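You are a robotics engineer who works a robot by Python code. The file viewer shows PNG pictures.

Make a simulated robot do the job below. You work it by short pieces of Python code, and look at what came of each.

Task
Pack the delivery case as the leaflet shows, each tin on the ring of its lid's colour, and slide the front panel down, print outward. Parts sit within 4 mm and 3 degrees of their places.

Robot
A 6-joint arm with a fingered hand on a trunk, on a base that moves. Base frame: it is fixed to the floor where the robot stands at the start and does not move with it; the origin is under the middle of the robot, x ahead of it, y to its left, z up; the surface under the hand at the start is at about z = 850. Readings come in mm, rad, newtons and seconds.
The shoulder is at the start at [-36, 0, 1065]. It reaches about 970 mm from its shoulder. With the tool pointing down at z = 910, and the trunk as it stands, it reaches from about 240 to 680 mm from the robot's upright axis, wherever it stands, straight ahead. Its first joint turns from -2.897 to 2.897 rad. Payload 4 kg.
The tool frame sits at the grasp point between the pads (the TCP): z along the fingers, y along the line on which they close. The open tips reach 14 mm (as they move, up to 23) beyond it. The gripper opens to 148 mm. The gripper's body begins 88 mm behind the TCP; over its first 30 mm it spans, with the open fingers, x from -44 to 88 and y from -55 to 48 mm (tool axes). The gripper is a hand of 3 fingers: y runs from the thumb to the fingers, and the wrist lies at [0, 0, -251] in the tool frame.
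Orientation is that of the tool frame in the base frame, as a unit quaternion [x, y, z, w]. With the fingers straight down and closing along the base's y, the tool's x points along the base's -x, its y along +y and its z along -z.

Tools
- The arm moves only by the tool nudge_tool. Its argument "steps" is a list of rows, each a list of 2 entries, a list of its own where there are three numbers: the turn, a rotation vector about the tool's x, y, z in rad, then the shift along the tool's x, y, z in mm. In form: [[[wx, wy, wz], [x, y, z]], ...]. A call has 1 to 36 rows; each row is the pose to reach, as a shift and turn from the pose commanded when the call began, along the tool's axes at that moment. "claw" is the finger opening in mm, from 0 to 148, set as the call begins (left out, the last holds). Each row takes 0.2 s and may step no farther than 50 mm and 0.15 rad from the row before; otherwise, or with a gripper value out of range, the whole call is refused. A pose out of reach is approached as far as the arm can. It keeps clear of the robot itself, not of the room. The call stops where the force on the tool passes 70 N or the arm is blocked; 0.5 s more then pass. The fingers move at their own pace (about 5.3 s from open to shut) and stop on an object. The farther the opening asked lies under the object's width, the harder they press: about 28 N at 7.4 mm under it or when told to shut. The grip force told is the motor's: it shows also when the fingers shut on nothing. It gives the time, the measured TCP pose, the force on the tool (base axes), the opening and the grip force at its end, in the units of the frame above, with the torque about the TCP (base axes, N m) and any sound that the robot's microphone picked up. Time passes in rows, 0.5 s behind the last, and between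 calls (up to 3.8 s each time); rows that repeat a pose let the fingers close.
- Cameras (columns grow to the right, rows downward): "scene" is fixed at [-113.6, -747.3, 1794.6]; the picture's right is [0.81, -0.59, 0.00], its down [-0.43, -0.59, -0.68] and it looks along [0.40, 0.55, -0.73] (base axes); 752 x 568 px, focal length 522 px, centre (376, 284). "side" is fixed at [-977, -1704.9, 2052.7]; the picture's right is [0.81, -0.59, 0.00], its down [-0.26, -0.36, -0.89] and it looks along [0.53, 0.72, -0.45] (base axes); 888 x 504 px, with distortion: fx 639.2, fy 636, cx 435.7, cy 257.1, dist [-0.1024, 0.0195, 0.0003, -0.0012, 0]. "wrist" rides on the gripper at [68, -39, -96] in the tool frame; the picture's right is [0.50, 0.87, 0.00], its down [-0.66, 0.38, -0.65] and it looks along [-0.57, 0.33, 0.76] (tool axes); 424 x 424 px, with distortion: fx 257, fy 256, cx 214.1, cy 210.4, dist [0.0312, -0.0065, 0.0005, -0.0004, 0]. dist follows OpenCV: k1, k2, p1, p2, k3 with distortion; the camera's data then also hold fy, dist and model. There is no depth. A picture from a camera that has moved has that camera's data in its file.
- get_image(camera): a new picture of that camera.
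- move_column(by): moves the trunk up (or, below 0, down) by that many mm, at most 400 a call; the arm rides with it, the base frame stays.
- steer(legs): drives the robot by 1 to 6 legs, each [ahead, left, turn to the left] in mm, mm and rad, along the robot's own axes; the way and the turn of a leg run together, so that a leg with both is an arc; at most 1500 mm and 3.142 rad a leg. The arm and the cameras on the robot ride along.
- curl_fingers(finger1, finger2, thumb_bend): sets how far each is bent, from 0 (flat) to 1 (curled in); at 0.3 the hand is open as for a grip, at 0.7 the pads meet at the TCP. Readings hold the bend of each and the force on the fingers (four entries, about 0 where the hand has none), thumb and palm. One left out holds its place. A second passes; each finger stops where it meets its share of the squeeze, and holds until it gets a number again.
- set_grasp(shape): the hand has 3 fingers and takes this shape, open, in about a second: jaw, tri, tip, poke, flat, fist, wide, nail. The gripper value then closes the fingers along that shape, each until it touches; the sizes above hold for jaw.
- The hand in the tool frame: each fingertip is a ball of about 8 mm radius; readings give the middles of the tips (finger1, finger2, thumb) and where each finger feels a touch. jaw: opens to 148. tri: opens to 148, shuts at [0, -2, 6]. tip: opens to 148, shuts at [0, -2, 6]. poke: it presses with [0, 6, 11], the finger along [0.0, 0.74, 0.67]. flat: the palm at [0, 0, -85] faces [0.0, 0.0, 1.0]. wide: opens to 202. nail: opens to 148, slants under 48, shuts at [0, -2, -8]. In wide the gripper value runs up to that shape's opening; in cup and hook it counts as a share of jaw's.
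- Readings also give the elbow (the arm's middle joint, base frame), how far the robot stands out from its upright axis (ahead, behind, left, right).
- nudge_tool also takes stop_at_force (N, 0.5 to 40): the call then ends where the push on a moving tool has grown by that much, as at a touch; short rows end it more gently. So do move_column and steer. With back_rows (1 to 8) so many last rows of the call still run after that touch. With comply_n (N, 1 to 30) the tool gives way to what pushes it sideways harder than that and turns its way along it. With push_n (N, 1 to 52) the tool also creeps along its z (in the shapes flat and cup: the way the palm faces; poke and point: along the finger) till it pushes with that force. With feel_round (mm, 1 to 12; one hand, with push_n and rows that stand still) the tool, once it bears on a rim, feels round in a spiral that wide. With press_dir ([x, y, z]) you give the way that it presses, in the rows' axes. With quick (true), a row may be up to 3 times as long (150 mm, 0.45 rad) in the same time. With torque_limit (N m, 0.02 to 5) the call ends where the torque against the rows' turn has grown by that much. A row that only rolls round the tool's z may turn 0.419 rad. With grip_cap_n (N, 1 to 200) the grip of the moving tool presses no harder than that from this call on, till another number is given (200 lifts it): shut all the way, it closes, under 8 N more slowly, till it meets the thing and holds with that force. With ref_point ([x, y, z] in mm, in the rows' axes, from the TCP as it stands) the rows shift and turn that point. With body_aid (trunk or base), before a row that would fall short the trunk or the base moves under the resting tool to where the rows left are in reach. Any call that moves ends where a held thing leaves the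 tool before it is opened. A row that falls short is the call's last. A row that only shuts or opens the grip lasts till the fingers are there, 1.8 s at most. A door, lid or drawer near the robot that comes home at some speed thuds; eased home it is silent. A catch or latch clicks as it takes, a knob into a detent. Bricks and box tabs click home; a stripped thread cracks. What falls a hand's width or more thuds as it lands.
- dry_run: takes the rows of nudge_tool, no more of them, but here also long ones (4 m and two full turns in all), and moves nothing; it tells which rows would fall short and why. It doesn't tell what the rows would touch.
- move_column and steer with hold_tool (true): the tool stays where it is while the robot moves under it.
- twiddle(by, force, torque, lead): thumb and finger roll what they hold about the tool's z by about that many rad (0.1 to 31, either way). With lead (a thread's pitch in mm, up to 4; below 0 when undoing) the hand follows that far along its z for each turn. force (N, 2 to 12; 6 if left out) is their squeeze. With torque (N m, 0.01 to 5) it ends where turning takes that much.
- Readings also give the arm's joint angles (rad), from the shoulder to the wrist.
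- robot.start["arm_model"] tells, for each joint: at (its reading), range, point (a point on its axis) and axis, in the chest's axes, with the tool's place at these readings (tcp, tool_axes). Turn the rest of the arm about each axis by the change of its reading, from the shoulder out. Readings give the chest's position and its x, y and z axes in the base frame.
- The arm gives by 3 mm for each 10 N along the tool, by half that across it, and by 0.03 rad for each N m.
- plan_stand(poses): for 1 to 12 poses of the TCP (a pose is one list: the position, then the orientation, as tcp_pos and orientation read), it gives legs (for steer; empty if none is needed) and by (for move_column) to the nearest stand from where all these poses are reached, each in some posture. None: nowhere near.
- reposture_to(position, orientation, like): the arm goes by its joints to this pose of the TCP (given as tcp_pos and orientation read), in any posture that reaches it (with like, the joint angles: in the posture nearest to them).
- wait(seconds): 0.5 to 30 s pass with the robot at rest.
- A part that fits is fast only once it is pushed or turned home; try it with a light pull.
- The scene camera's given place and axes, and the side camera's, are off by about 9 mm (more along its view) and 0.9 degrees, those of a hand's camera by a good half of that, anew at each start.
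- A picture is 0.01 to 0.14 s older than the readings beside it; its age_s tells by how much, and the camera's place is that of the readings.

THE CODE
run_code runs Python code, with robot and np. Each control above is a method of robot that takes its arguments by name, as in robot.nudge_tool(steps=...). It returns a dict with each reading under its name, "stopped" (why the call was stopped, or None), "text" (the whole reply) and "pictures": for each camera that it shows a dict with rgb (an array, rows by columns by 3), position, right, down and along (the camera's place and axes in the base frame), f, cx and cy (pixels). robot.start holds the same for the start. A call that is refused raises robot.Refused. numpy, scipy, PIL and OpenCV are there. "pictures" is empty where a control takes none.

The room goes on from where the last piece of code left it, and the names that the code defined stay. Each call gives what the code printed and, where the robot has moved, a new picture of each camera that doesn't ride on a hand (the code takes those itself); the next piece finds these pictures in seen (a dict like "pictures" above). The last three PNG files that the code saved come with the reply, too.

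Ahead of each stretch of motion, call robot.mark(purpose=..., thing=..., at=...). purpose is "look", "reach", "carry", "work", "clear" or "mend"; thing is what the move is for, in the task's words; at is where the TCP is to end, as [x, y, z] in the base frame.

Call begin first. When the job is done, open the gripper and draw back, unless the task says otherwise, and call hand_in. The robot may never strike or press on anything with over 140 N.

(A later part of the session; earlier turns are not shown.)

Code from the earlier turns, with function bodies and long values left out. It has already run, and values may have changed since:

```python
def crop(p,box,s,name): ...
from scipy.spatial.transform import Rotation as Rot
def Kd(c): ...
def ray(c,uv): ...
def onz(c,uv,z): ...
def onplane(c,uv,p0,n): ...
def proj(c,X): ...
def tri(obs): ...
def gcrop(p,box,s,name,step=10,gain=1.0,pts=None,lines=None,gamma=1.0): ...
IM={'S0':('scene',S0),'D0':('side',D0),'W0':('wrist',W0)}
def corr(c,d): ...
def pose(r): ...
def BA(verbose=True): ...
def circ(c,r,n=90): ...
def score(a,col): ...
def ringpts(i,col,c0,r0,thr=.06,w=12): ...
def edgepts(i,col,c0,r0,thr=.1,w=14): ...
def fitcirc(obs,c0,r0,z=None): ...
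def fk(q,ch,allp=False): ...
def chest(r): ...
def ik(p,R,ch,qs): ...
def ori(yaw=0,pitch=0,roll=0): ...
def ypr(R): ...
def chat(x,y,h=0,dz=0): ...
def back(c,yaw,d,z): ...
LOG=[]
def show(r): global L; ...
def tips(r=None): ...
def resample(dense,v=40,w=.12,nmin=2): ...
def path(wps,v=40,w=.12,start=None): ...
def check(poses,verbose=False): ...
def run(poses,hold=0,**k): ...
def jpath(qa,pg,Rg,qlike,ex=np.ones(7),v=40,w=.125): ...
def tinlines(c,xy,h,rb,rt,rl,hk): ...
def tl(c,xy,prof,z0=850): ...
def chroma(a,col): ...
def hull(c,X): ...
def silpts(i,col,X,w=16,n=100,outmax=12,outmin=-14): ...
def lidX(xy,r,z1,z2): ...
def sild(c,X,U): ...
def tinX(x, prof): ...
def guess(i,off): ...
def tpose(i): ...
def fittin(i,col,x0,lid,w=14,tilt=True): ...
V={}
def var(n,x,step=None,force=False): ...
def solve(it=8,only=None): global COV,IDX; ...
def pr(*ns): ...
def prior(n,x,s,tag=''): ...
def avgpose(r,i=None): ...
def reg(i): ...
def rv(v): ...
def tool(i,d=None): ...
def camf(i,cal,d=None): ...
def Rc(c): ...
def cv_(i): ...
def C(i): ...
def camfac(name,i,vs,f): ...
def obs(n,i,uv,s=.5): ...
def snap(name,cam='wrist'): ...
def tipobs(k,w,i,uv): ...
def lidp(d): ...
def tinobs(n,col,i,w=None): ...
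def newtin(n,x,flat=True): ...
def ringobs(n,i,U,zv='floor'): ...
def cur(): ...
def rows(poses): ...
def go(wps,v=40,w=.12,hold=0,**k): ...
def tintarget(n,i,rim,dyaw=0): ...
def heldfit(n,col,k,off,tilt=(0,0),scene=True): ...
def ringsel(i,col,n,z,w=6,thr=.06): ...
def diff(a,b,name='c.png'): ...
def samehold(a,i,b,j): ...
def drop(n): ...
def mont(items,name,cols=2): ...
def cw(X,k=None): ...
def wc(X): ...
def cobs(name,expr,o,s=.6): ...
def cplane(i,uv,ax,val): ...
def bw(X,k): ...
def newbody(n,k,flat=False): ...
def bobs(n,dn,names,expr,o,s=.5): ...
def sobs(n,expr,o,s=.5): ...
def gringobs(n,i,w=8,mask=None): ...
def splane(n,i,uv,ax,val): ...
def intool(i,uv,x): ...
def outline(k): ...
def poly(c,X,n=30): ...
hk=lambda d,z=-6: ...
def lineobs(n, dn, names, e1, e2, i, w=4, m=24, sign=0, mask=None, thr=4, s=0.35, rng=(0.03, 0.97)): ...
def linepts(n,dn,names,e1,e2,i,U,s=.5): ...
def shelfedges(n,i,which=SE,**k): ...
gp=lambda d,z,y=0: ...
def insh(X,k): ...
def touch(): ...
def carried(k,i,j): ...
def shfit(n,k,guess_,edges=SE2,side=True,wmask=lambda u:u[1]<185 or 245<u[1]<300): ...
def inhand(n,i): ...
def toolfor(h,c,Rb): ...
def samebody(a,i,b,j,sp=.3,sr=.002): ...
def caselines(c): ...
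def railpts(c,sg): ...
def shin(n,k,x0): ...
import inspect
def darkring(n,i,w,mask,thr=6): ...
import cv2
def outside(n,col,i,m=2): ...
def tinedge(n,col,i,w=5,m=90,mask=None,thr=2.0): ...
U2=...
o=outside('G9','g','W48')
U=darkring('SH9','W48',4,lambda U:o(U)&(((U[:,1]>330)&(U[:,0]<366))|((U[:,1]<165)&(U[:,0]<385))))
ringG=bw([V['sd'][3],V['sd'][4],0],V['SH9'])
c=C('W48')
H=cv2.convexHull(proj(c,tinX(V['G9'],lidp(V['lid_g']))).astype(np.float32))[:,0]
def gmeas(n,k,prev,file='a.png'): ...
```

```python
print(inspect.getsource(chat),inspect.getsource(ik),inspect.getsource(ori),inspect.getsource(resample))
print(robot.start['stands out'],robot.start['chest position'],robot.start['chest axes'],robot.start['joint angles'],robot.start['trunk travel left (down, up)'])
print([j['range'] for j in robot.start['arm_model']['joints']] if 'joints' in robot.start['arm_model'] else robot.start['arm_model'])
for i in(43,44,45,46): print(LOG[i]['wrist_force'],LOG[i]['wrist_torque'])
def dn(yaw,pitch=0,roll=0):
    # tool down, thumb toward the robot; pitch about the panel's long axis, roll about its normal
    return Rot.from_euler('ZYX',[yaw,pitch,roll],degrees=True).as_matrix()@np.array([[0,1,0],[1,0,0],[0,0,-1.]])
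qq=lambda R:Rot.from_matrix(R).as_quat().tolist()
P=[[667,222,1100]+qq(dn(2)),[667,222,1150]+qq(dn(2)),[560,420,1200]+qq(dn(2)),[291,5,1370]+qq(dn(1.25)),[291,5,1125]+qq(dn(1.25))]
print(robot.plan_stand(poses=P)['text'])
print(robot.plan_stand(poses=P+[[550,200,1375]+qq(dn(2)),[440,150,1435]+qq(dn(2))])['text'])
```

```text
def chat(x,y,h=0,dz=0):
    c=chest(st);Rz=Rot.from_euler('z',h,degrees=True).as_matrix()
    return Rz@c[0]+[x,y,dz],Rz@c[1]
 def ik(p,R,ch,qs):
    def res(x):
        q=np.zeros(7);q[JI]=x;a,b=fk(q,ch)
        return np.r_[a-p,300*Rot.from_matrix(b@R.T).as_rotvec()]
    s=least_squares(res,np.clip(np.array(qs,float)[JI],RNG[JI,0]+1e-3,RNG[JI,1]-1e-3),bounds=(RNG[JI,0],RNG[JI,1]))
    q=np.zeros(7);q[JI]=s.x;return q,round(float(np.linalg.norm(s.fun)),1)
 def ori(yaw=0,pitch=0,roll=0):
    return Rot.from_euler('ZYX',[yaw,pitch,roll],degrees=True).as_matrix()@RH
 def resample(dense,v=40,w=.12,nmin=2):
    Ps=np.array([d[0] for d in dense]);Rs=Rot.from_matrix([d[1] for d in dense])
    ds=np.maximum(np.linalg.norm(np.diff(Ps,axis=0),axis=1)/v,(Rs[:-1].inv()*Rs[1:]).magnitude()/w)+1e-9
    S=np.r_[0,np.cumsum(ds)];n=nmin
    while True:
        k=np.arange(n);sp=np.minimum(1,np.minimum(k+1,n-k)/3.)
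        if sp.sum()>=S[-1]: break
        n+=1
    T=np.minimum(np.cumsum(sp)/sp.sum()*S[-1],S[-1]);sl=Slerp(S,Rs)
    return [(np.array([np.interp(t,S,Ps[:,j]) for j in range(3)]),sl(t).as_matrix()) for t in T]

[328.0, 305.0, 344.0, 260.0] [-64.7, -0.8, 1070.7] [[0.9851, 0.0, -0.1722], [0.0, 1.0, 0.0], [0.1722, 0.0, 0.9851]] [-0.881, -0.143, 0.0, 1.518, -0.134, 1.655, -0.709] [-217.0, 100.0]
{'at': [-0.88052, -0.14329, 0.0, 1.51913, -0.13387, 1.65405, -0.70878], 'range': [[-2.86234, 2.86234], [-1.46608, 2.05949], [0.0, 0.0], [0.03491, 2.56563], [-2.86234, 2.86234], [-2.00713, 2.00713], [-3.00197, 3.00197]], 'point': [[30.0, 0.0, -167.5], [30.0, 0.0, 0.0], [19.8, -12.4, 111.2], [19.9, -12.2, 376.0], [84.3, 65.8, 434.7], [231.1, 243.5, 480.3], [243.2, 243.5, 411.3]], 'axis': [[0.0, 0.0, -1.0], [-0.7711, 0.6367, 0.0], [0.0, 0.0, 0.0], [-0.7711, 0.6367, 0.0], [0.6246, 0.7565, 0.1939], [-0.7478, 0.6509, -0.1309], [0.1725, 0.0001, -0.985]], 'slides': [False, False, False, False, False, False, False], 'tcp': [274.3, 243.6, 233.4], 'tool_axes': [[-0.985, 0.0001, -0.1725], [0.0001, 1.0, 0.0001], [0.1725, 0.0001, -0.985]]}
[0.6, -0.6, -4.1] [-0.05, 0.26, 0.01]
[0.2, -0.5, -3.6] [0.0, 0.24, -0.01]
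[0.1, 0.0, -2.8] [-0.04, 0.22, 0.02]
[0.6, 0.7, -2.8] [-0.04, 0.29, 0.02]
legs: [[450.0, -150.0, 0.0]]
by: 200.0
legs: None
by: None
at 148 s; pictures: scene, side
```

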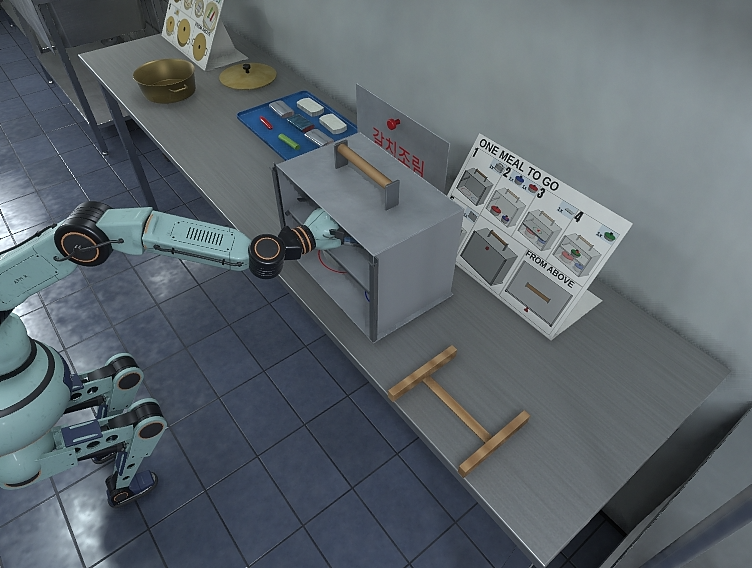

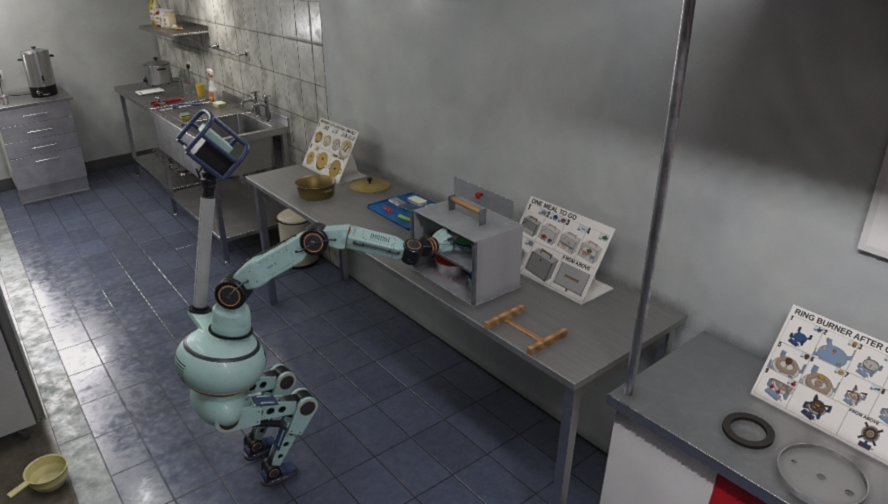

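```python
def chup(x,y,dz=100,h=0.012):
    Rz=rv([0,0,h]);return Rz@np.array([-64.7-15.5*dz/170,-1,1070.7+dz*172.8/170])+[x,y,0],Rz@rv([0,.173-.0666*dz/170,0])
for dz in(100,60):
  for bx in(30,45,60,80):
    ch=chup(bx,222,dz);print('base',bx,dz)
    q=np.array([0,.8,0,.6,0,1.7,1.5])
    for pp in[(667,222,1100),(667,222,1150),(600,410,1200),(450,430,1300),(300,400,1375),(291,200,1375),(291,5,1372),(291,5,1125)]:
        q,e=ik(np.array(pp,float),dn(1.5),ch,q);print('  ',pp,q,e)
```

```text
base 30 100
   (667, 222, 1100) [ 0.01   0.854  0.     0.671  0.001  1.484 -0.024] 0.0
   (667, 222, 1150) [ 0.01   0.9    0.     0.434  0.001  1.674 -0.024] 0.0
   (600, 410, 1200) [-0.308  0.689  0.     0.707 -0.041  1.617  0.289] 0.0
   (450, 430, 1300) [-0.46   0.229  0.     1.204 -0.059  1.588  0.442] 0.0
   (300, 400, 1375) [-0.608 -0.152  0.     1.481 -0.077  1.702  0.58 ] 0.0
   (291, 200, 1375) [ 0.1   -0.32   0.     1.628  0.013  1.7   -0.111] 0.0
   (291, 5, 1372) [ 0.742 -0.112  0.     1.457  0.091  1.697 -0.74 ] 0.0
   (291, 5, 1125) [ 0.678 -0.03   0.     2.093  0.101  0.977 -0.745] 0.0
base 45 100
   (667, 222, 1100) [ 0.01   0.775  0.     0.822  0.001  1.41  -0.025] 0.0
   (667, 222, 1150) [ 0.01   0.782  0.     0.666  0.001  1.56  -0.024] 0.0
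   (600, 410, 1200) [-0.316  0.619  0.     0.838 -0.042  1.558  0.299] 0.0
   (450, 430, 1300) [-0.475  0.188  0.     1.266 -0.061  1.569  0.458] 0.0
   (300, 400, 1375) [-0.638 -0.185  0.     1.518 -0.08   1.7    0.609] 0.0
   (291, 200, 1375) [ 0.106 -0.359  0.     1.662  0.014  1.705 -0.117] 0.0
   (291, 5, 1372) [ 0.774 -0.142  0.     1.493  0.094  1.694 -0.772] 0.0
   (291, 5, 1125) [ 0.705 -0.058  0.     2.129  0.105  0.972 -0.774] 0.0
base 60 100
   (667, 222, 1100) [ 0.01   0.712  0.     0.944  0.001  1.353 -0.025] 0.0
   (667, 222, 1150) [ 0.01   0.703  0.     0.816  0.001  1.489 -0.024] 0.0
   (600, 410, 1200) [-0.324  0.559  0.     0.946 -0.043  1.51   0.31 ] 0.0
   (450, 430, 1300) [-0.492  0.148  0.     1.323 -0.063  1.553  0.475] 0.0
   (300, 400, 1375) [-0.669 -0.217  0.     1.552 -0.084  1.701  0.64 ] 0.0
   (291, 200, 1375) [ 0.112 -0.397  0.     1.695  0.015  1.711 -0.123] 0.0
   (291, 5, 1372) [ 0.807 -0.172  0.     1.527  0.097  1.693 -0.805] 0.0
   (291, 5, 1125) [ 0.734 -0.086  0.     2.163  0.109  0.967 -0.806] 0.0
base 80 100
   (667, 222, 1100) [ 0.01   0.638  0.     1.08   0.001  1.289 -0.025] 0.0
   (667, 222, 1150) [ 0.01   0.619  0.     0.971  0.001  1.418 -0.025] 0.0
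   (600, 410, 1200) [-0.336  0.489  0.     1.069 -0.044  1.458  0.324] 0.0
   (450, 430, 1300) [-0.515  0.097  0.     1.394 -0.066  1.534  0.499] 0.0
   (300, 400, 1375) [-0.716 -0.258  0.     1.595 -0.089  1.703  0.686] 0.0
   (291, 200, 1375) [ 0.122 -0.449  0.     1.736  0.016  1.722 -0.133] 0.0
   (291, 5, 1372) [ 0.856 -0.209  0.     1.568  0.102  1.694 -0.854] 0.0
   (291, 5, 1125) [ 0.776 -0.121  0.     2.207  0.114  0.963 -0.851] 0.0
base 30 60
   (667, 222, 1100) [ 0.01   0.836  0.     0.555  0.001  1.601 -0.024] 0.0
   (667, 222, 1150) [ 0.011  0.935  0.     0.211  0.002  1.836 -0.024] 5.1
   (600, 410, 1200) [-0.316  0.718  0.     0.503 -0.047  1.778  0.288] 0.0
   (450, 430, 1300) [-0.477  0.23   0.     1.061 -0.069  1.717  0.448] 0.0
   (300, 400, 1375) [-0.642 -0.137  0.     1.329 -0.092  1.829  0.599] 0.0
   (291, 200, 1375) [ 0.108 -0.312  0.     1.482  0.016  1.822 -0.116] 0.0
   (291, 5, 1372) [ 0.78  -0.096  0.     1.304  0.108  1.825 -0.761] 0.0
   (291, 5, 1125) [ 0.703 -0.096  0.     2.027  0.108  1.099 -0.761] 0.0
base 45 60
   (667, 222, 1100) [ 0.01   0.742  0.     0.738  0.001  1.513 -0.025] 0.0
   (667, 222, 1150) [ 0.011  0.791  0.     0.497  0.002  1.704 -0.024] 0.0
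   (600, 410, 1200) [-0.324  0.621  0.     0.688 -0.048  1.691  0.301] 0.0
   (450, 430, 1300) [-0.493  0.186  0.     1.128 -0.071  1.695  0.465] 0.0
   (300, 400, 1375) [-0.675 -0.171  0.     1.367 -0.096  1.827  0.63 ] 0.0
   (291, 200, 1375) [ 0.114 -0.35   0.     1.517  0.018  1.826 -0.123] 0.0
   (291, 5, 1372) [ 0.814 -0.126  0.     1.342  0.112  1.822 -0.794] 0.0
   (291, 5, 1125) [ 0.732 -0.124  0.     2.062  0.112  1.095 -0.792] 0.0
base 60 60
   (667, 222, 1100) [ 0.01   0.671  0.     0.872  0.001  1.449 -0.025] 0.0
   (667, 222, 1150) [ 0.011  0.687  0.     0.697  0.002  1.608 -0.025] 0.0
   (600, 410, 1200) [-0.333  0.549  0.     0.818 -0.049  1.633  0.312] 0.0
   (450, 430, 1300) [-0.51   0.144  0.     1.19  -0.073  1.677  0.484] 0.0
   (300, 400, 1375) [-0.709 -0.202  0.     1.403 -0.1    1.826  0.664] 0.0
   (291, 200, 1375) [ 0.122 -0.388  0.     1.55   0.019  1.831 -0.13 ] 0.0
   (291, 5, 1372) [ 0.85  -0.156  0.     1.377  0.116  1.82  -0.83 ] 0.0
   (291, 5, 1125) [ 0.763 -0.152  0.     2.095  0.116  1.093 -0.825] 0.0
base 80 60
   (667, 222, 1100) [ 0.01   0.592  0.     1.018  0.001  1.383 -0.025] 0.0
   (667, 222, 1150) [ 0.01   0.59   0.     0.876  0.001  1.526 -0.025] 0.0
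   (600, 410, 1200) [-0.345  0.47   0.     0.958 -0.05   1.573  0.327] 0.0
   (450, 430, 1300) [-0.535  0.09   0.     1.266 -0.076  1.656  0.509] 0.0
   (300, 400, 1375) [-0.76  -0.243  0.     1.447 -0.106  1.827  0.714] 0.0
   (291, 200, 1375) [ 0.134 -0.439  0.     1.591  0.021  1.841 -0.142] 0.0
   (291, 5, 1372) [ 0.903 -0.192  0.     1.42   0.121  1.82  -0.882] 0.0
   (291, 5, 1125) [ 0.808 -0.188  0.     2.137  0.121  1.092 -0.872] 0.0
at 148 s; pictures: none, as the robot has not moved
```

```python
gmeas('G11','50','G10')
robot.mark(purpose='clear',thing='green tin',at=[250.,13.,1038.])
p,R=cur()
ps=[(p+[0,2.5,-.7],R),(p+[-2,4.3,-1],R)]+path([(p+[-163,1,-1],R)],20,.1,(p+[-2,4.3,-1],R))
check(ps);run(ps)
snap('W51');snap('S51','scene');snap('D51','side')
gcrop(C('W51'),(0,0,424,424),3,'b.png',step=20,gain=1.6)
```

```text
cost 122.9
cost 80.0
20
cost 85.9
tool [ 413.336   11.463 1038.811] tin [ 417.608    5.604 1013.963    0.      -0.007] off [ 0.742 -1.224 30.341]
rows 13 ikerr 0.0 qmin [0.664 0.381 0.    0.921 2.013 0.739 0.908] qmax [0.858 0.718 0.    1.595 2.135 1.067 1.166]
t 150.7 stop None p [ 249.4   13.6 1037.9] ypr [ 1.32 -0.04 -1.32] F [0.3, 0.2, 0.2] T [0.0, 0.03, -0.01]
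 gap 86.0 ff 0.1 fingers bend [0.28, 0.41, 0.6] forces [0.0, 0.0, 0.0, 0.0, 0.0, 0.0] tips [[72.9, 41.5, 4.7], [-53.4, 29.5, 6.1], [-0.1, -27.1, 5.9]]
 q [0.859, 0.377, 0.0, 1.604, 2.135, 1.07, 0.901] base [-361.7, 388.1, 0.012] chest [-411.0, 385.5, 897.9]
  {"joints allow a turn about the tool's z of": [2.094, -3.84]}
at 151 s; pictures: scene, side, a.png, b.png
```

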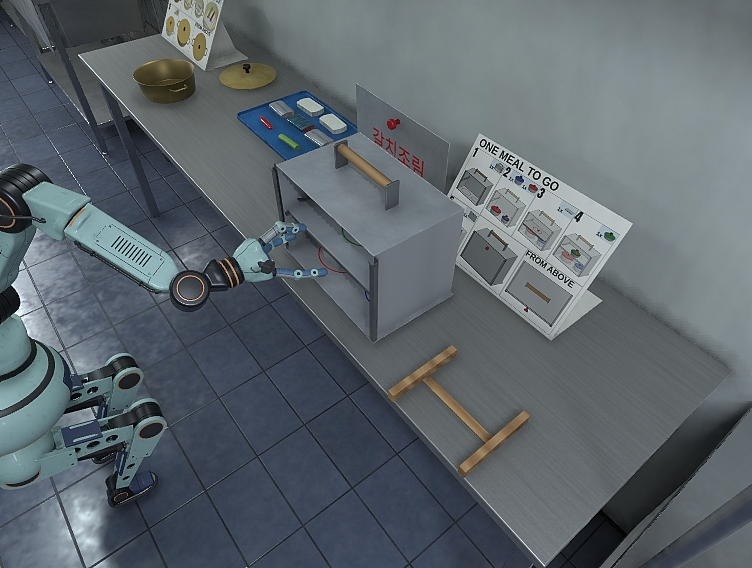

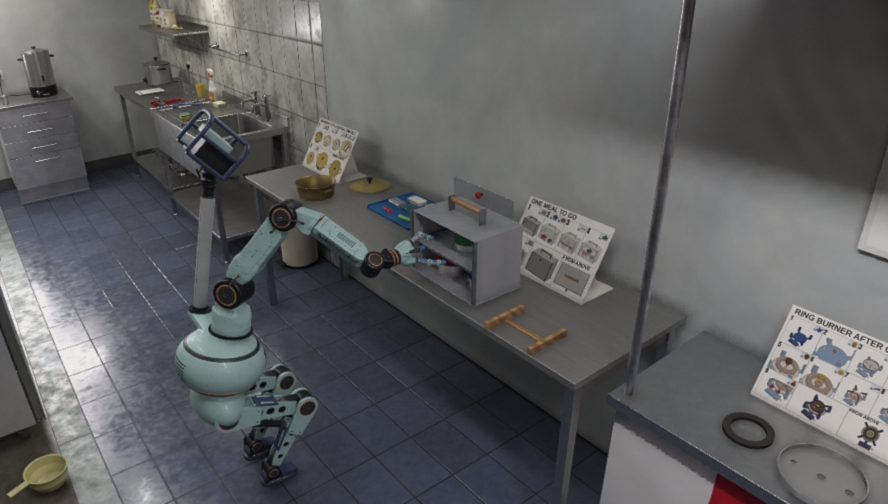

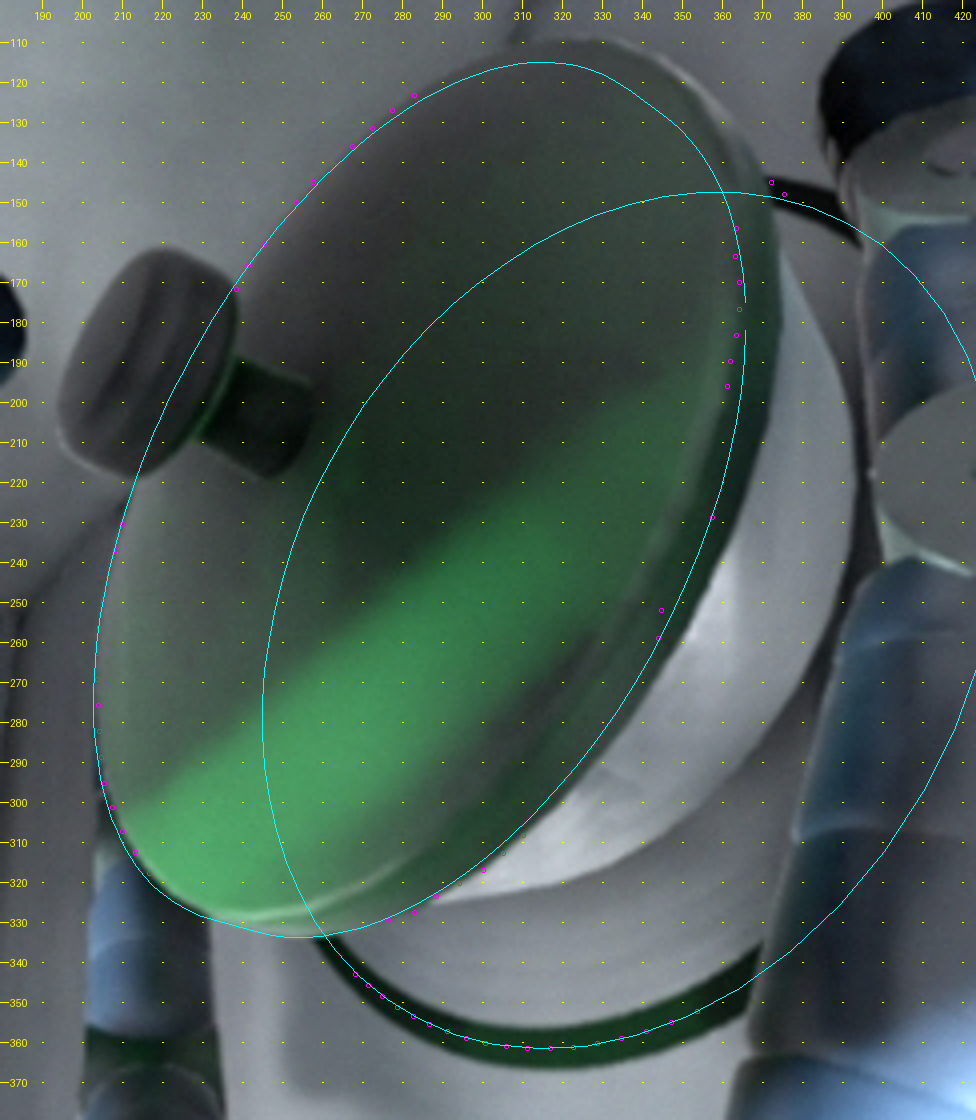

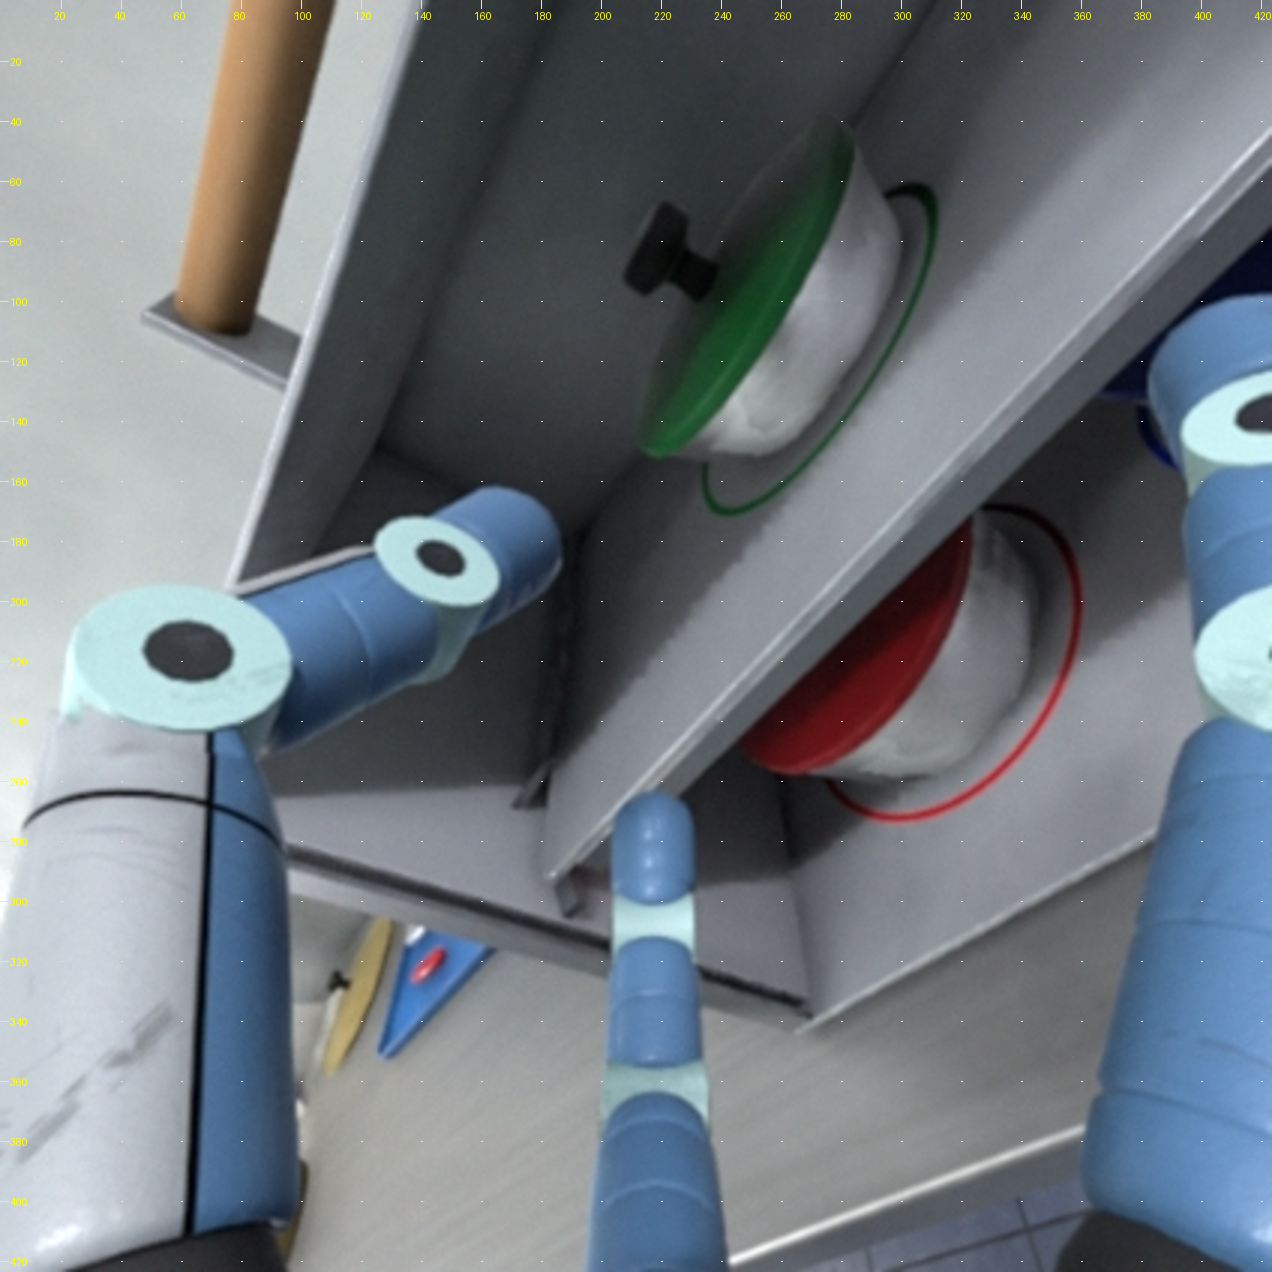

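```python
n='G11';i='W50'
V[n]=np.r_[417.8,3,V['G9'][2:]];V['TW50']=V['TW50']*0
for w in(4,3):
    U2=tinedge(n,'g',i,w,mask=lambda u:not(u[0]<242 and 160<u[1]<225) and not(u[1]>318 and u[0]<286));solve(only=[n])
o=outside(n,'g',i)
U=darkring('SH9',i,4,lambda U:o(U)&(((U[:,1]>330)&(U[:,0]<366))|((U[:,1]<165)&(U[:,0]<388)&(U[:,0]>374))))
solve(only=[n,'T'+i]);print('tool',tool(i)[0],'tin',V[n],'off',V[n][:3]-ringG, 'rel W49',V[n][:3]-tool(i)[0]+tool('W49')[0]-ringG)
c=C(i);H=cv2.convexHull(proj(c,tinX(V[n],lidp(V['lid_g']))).astype(np.float32))[:,0]
gcrop(c,(180,100,424,380),4,'a.png',gain=1.8,pts=np.r_[U,U2],lines=[proj(c,circ(ringG,V['sd'][5],60)),H,proj(c,circ(np.r_[V[n][:2],ringG[2]],42,60))])
i='W51'
gringobs('SH9',i,5,mask=lambda U:(U[:,0]>299)|(U[:,1]>156)|(U[:,0]+U[:,1]*.65>362))
solve(only=['T'+i]);c=C(i);print(tool(i)[0])
H=cv2.convexHull(proj(c,tinX(V[n],lidp(V['lid_g']))).astype(np.float32))[:,0]
gcrop(c,(195,30,325,180),8,'b.png',gain=2,lines=[proj(c,circ(ringG,V['sd'][5],60)),H,proj(c,circ(np.r_[V[n][:2],ringG[2]],42,60))])
```

```text
cost 24.9
cost 21.7
19
cost 11.4
tool [ 413.543   12.043 1038.097] tin [ 416.882    2.81  1014.168    0.007   -0.002] off [ 0.017 -4.018 30.547] rel W49 [ 0.091 -3.889 30.499]
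W51 ring pts 53
cost 2.2
[ 248.545   13.362 1037.046]
at 151 s; pictures: a.png, b.png
```

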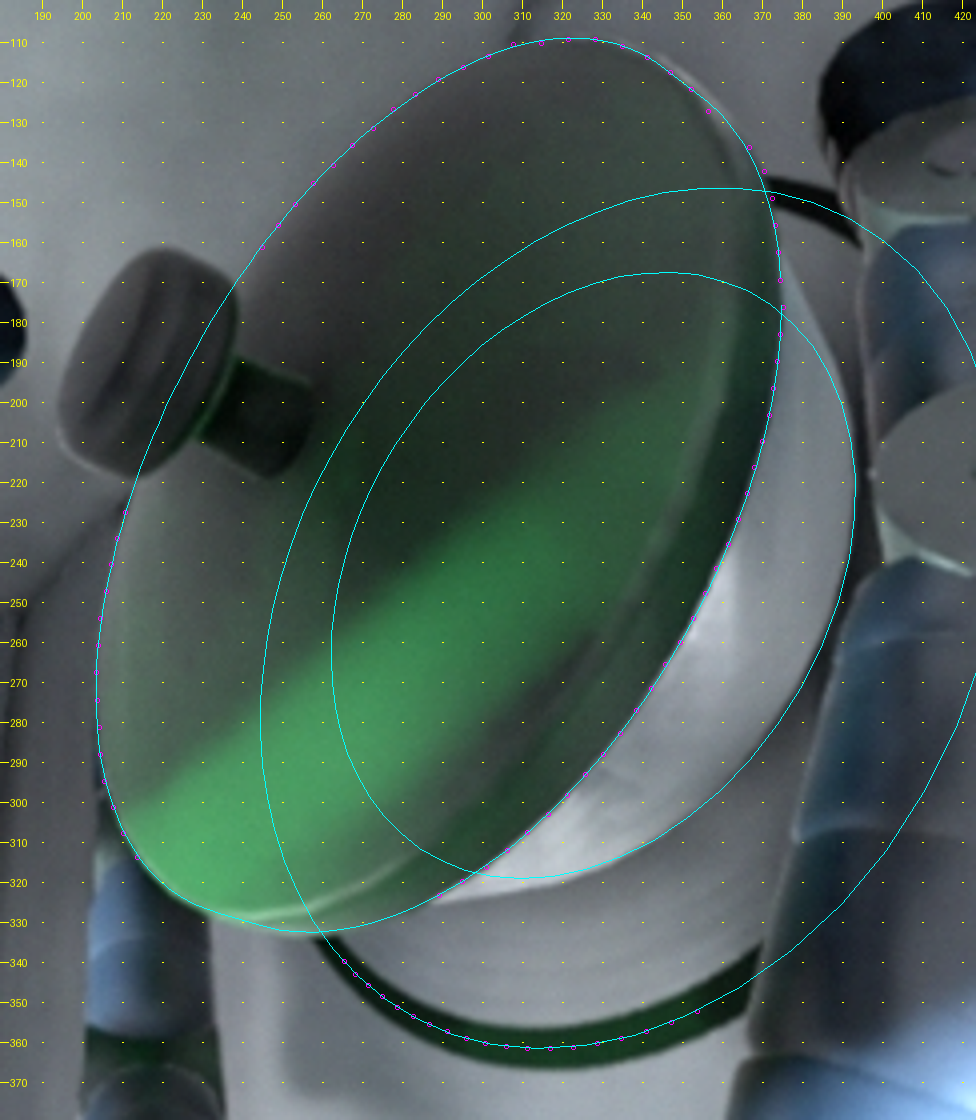

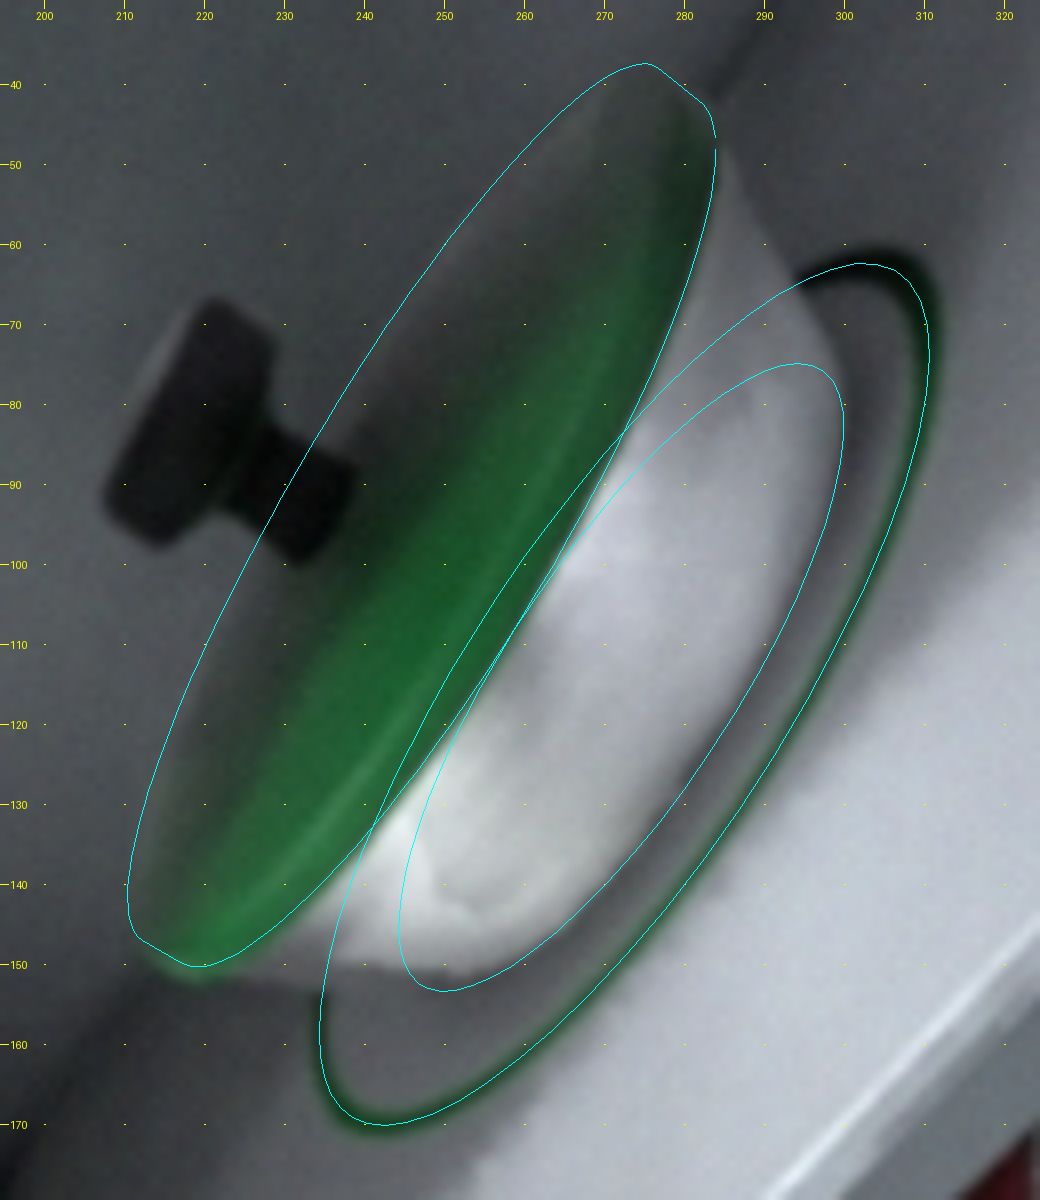

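```python
def avgsnap(name,n=8,cam='wrist'):
    A=[robot.get_image(camera=cam)['pictures'][cam]['rgb'].astype(float) for _ in range(n)]
    print('frame diff',np.abs(A[0]-A[1]).mean());IM[name][1]['rgb']=np.round(np.mean(A,0)).astype(np.uint8)
avgsnap('W51')
i='W51';n='G12';newtin(n,V['G11'].copy(),False);prior(n,np.r_[V['G11'][:2],V['G9'][2],0,0],[100,100,.4,.004,.004])
o=outside(n,'g',i)
U=darkring('SH9',i,5,lambda U:(U[:,0]>298)&(U[:,1]<78)|(U[:,0]>303)|(U[:,1]>157)|(U[:,0]+U[:,1]*.72>375))
solve(only=['T'+i])
for w in(4,2.5):
    U2=tinedge(n,'g',i,w,m=120,mask=lambda u:not(u[0]<240 and 78<u[1]<102),thr=1.2);solve(only=[n])
solve(only=[n,'T'+i]);print('tool',tool(i)[0],'tin',V[n],'off',V[n][:3]-ringG)
c=C(i);H=cv2.convexHull(proj(c,tinX(V[n],lidp(V['lid_g']))).astype(np.float32))[:,0]
gcrop(c,(195,30,325,180),8,'b.png',gain=2.2,pts=np.r_[U,U2],lines=[proj(c,circ(ringG,V['sd'][5],60)),H,proj(c,circ(np.r_[V[n][:2],V[n][2]+33],13,60))])
```

```text
frame diff 2.7331976088762313
59
cost 2.3
cost 33.7
cost 29.2
cost 31.0
tool [ 248.145   13.207 1037.18 ] tin [ 414.682    2.786 1013.775   -0.004    0.006] off [-2.183 -4.042 30.153]
at 151 s; pictures: b.png
```

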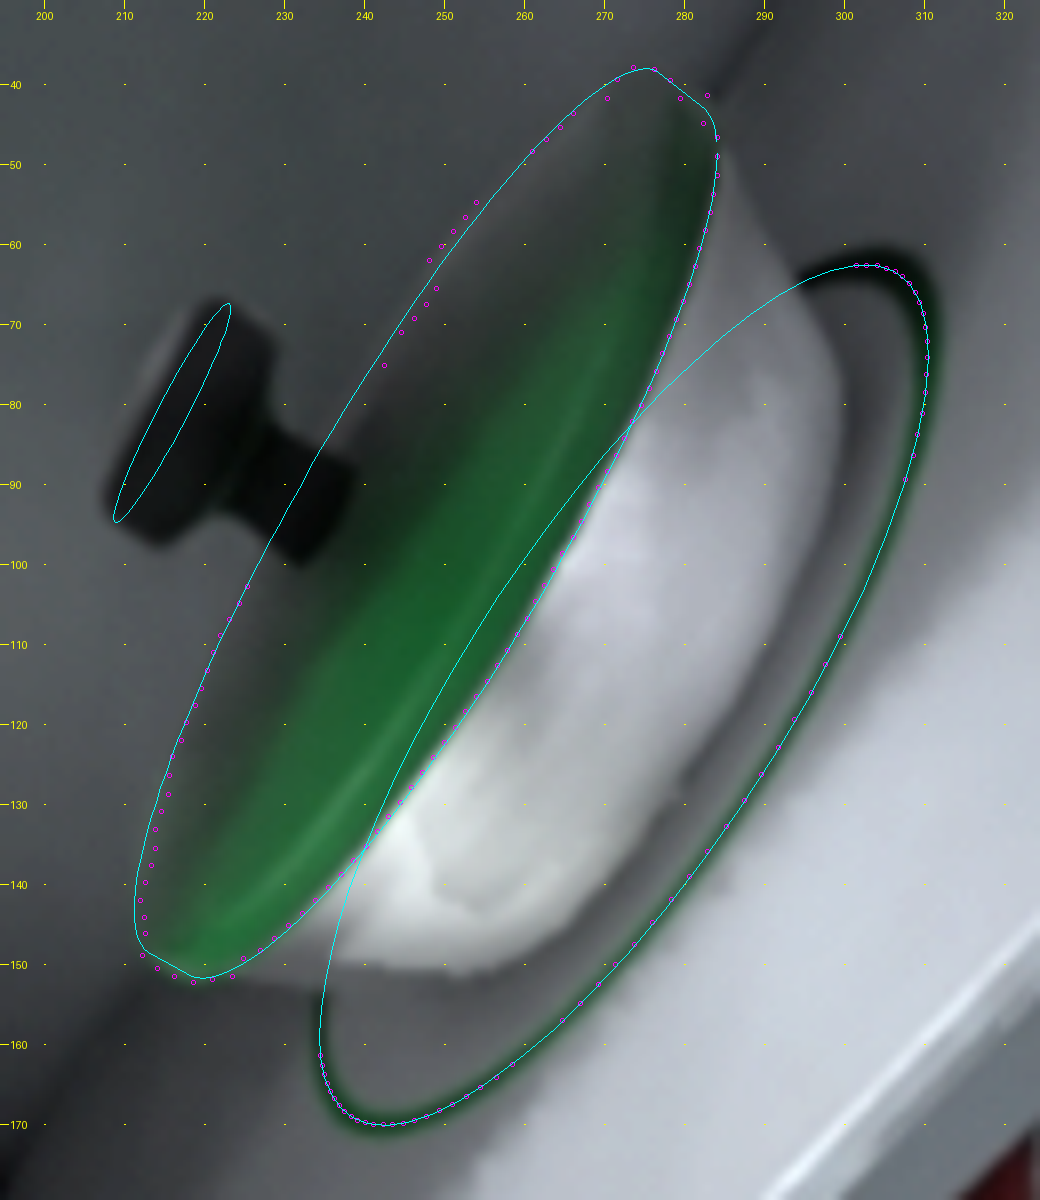

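```python
p,R=tool('W51');c=C('W51')
nrm=R@np.array([.5,-.866,0])
dj=R.T@(onplane(c,(422.5,136.5),p+7.8*nrm,nrm)-p)-7.8*np.array([.5,-.866,0]);print('distal joint',dj)
gcrop(c,(370,90,424,260),6,'a.png',gain=1)
tip=np.array([73.1,41.8,5.5])
base=np.array([26,15,-88.])
# middle joint from link lengths seen on the thumb
c4=C('W44');p4,R4=tool('W44')
tj=R4.T@(onplane(c4,(165.5,194.5),p4+7.8*R4[:,0],R4[:,0])-p4);print('thumb distal',tj)
l2=np.hypot(tj[1]+49.5,tj[2]+39.1);l3=np.hypot(tj[1]+18.8,tj[2]-5.8);print(l2,l3,np.linalg.norm(tip-dj))
tc=np.array([415.8,2.8])
def gap(P,rad):
    h=P[2]-983.6;r=np.linalg.norm(P[:2]-tc)
    return min((r-(42+h*.345))*np.cos(.33)-rad, np.hypot(r-54.5,P[2]-1014.1)-rad)
u=(tip-dj)/np.linalg.norm(tip-dj)
for y in(14,16,18,20):
    P0=np.array([413.5,y,1037.3]);print(y,[round(gap(P0+R@(tip-u*s),8),1) for s in range(0,45,5)])
```

```text
distal joint [ 68.525  39.564 -15.328]
thumb distal [  7.8   -28.472 -12.591]
33.836090980212134 20.779537766225808 21.441830098583665
14 [np.float64(7.3), np.float64(6.1), np.float64(5.2), np.float64(4.6), np.float64(4.5), np.float64(4.8), np.float64(5.4), np.float64(6.4), np.float64(7.7)]
16 [np.float64(5.4), np.float64(4.2), np.float64(3.3), np.float64(2.8), np.float64(2.7), np.float64(3.0), np.float64(3.7), np.float64(4.7), np.float64(6.1)]
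18 [np.float64(3.5), np.float64(2.3), np.float64(1.4), np.float64(0.9), np.float64(0.9), np.float64(1.2), np.float64(1.9), np.float64(3.1), np.float64(4.6)]
20 [np.float64(1.7), np.float64(0.4), np.float64(-0.5), np.float64(-0.9), np.float64(-1.0), np.float64(-0.6), np.float64(0.2), np.float64(1.4), np.float64(3.0)]
at 151 s; pictures: a.png
```

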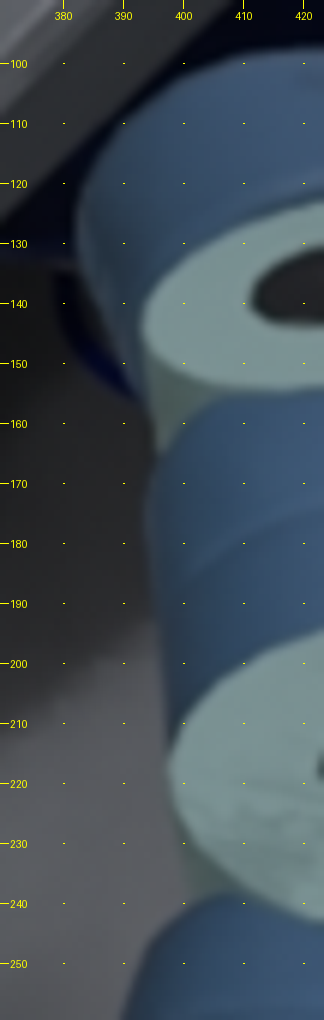

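```python
for y in(20,22,24,26):
    P0=np.array([396,y,1037.3]);print(y,[round(float(gap(P0+R@(tip-u*s),8)),1) for s in range(0,25,5)])
robot.mark(purpose='mend',thing='green tin',at=[396.,27.,1037.5])
p,R=cur()
ps=path([((392,17,1036.5),R)],20,.1,(p,R))+[(np.array(a),R) for a in[(395,19,1036.5),(395.8,21,1036.5),(396,22.7,1036.5),(396,24,1036.5)]]
check(ps);run(ps)
def gmeas2(n,k,xy,file='a.png',new=True):
    i='W'+k
    if new: snap(i);avgsnap(i,4)
    newtin(n,np.r_[xy,V['G9'][2:]],False);prior(n,np.r_[xy,V['G9'][2:]],[100,100,.15,.002,.002])
    c=C(i);kn=proj(c,np.r_[xy,V[n][2]+25]);kr=22*257/np.linalg.norm(np.r_[xy,V[n][2]+25]-c['position'])
    for w in(6,4,3):
        U2=tinedge(n,'g',i,w,mask=lambda u:np.linalg.norm(u-kn)>kr,thr=1.5);solve(only=[n])
    o=outside(n,'g',i,3)
    U=darkring('SH9',i,4,lambda U:o(U)&(U[:,0]<385-np.clip(U[:,1]-240,0,200)*.16))
    solve(only=[n,'T'+i]);print('tool',tool(i)[0],'tin',V[n],'off',V[n][:3]-ringG)
    c=C(i);H=cv2.convexHull(proj(c,tinX(V[n],lidp(V['lid_g']))).astype(np.float32))[:,0]
    gcrop(c,(180,70,424,350),4,file,gain=1.8,pts=np.r_[U,U2],lines=[proj(c,circ(ringG,V['sd'][5],60)),H])
```

```text
20 [2.8, 2.9, 3.5, 4.4, 5.7]
22 [0.9, 1.1, 1.7, 2.7, 4.1]
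24 [-0.9, -0.7, -0.0, 1.0, 2.5]
26 [-2.7, -2.5, -1.7, -0.6, 0.9]
rows 14 ikerr 0.0 qmin [0.667 0.385 0.    1.053 2.074 0.773 0.902] qmax [0.85  0.653 0.    1.589 2.141 1.06  1.082]
t 153.8 stop None p [ 399.6   23.6 1035.9] ypr [ 1.2  -0.04 -1.2 ] F [0.1, 0.2, -0.3] T [0.01, -0.06, -0.02]
 gap 85.9 ff 0.0 fingers bend [0.27, 0.41, 0.6] forces [0.2, 0.1, 0.0, 0.0, 0.0, 0.0] tips [[72.0, 43.0, 4.4], [-53.4, 29.5, 6.1], [-0.1, -27.1, 5.9]]
 q [0.665, 0.654, 0.0, 1.049, 2.077, 0.768, 1.079] base [-361.7, 388.1, 0.012] chest [-411.0, 385.5, 897.9]
  {"joints allow a turn about the tool's z of": [1.92, -4.014]}
at 154 s; pictures: scene, side
```

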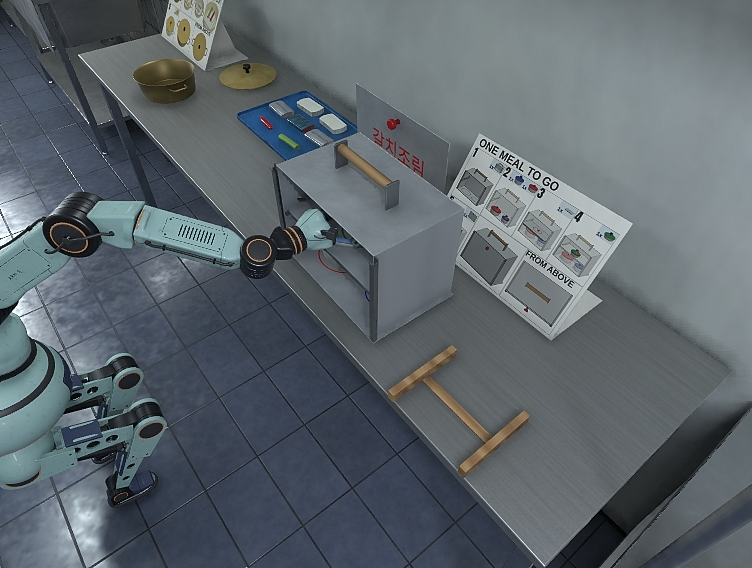

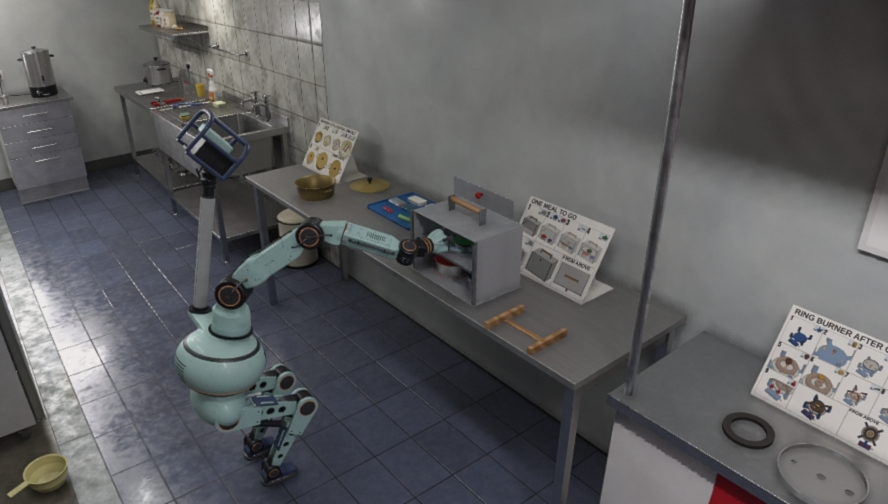

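```python
gmeas2('G13','52',[416.5,3.8])
```

```text
frame diff 3.9490847869941854
cost 49.5
cost 39.4
cost 31.0
23
cost 20.9
tool [ 399.136   23.499 1035.549] tin [ 416.625    2.805 1014.15     0.006   -0.   ] off [-0.24  -4.022 30.528]
at 154 s; pictures: a.png
```

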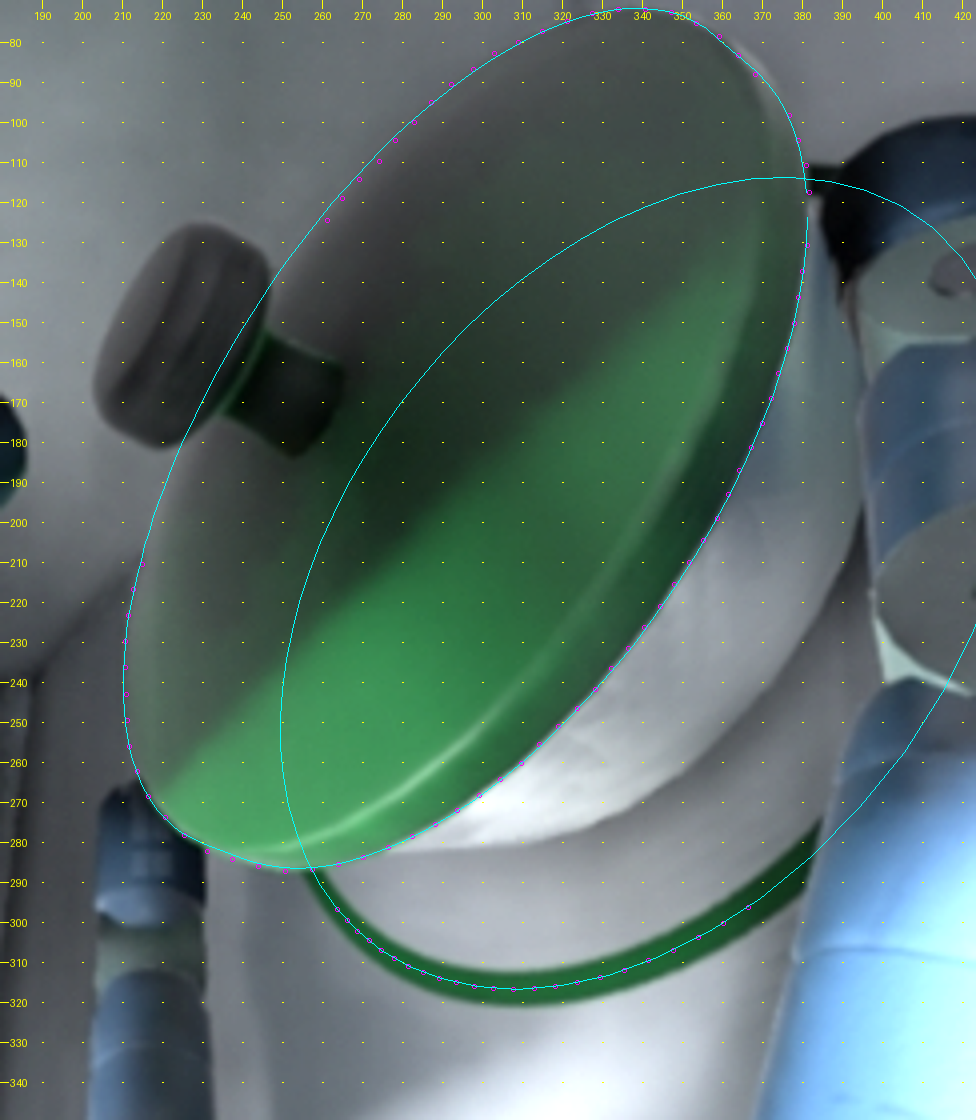

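```python
p,R=cur()
run([(p+[-.1*k,1.05*k,0],R) for k in(1,2,3,4)])
```

```text
t 155.1 stop None p [ 398.1   29.1 1036.2] ypr [ 1.26  0.01 -1.26] F [-0.2, 0.4, 0.2] T [0.0, 0.0, 0.02]
 gap 86.0 ff 0.4 fingers bend [0.27, 0.41, 0.6] forces [0.1, 0.0, 0.0, 0.0, 0.0, 0.0] tips [[74.9, 41.6, 3.7], [-53.4, 29.5, 6.1], [-0.1, -27.1, 5.9]]
 q [0.66, 0.641, 0.0, 1.072, 2.089, 0.77, 1.063] base [-361.7, 388.2, 0.012] chest [-411.0, 385.5, 897.9]
  {"joints allow a turn about the tool's z of": [1.92, -4.014]}
at 155 s; pictures: scene, side
```

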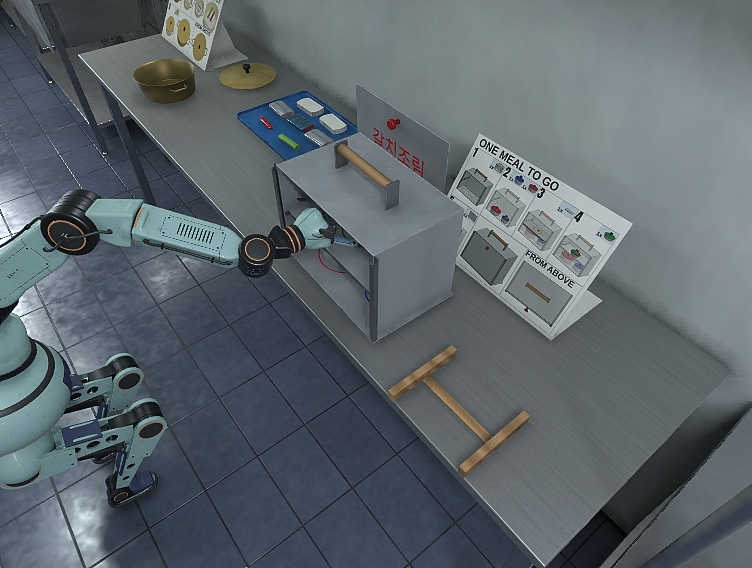

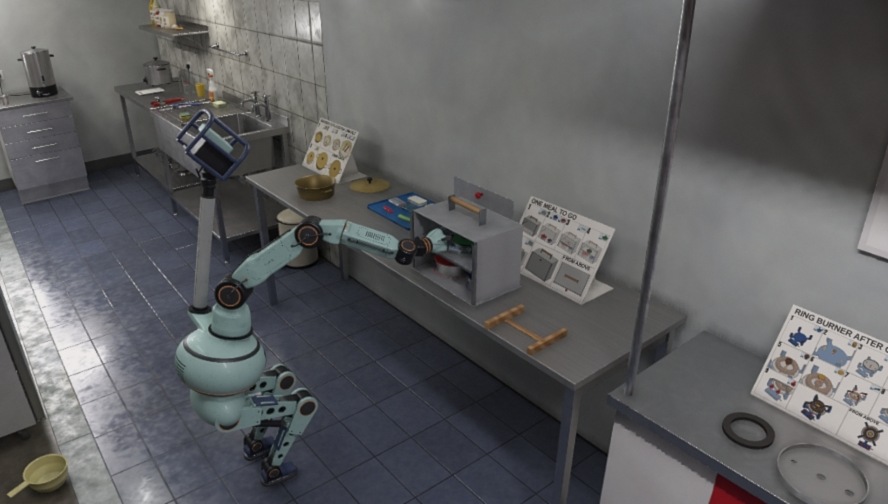

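```python
gmeas2('G14','53',[416.6,6.0])
```

```text
frame diff 4.945278198053875
cost 46.7
cost 33.2
cost 30.9
21
cost 24.7
tool [ 397.727   28.302 1035.982] tin [ 416.952    6.73  1014.139    0.006   -0.   ] off [ 0.087 -0.098 30.517]
at 155 s; pictures: a.png
```

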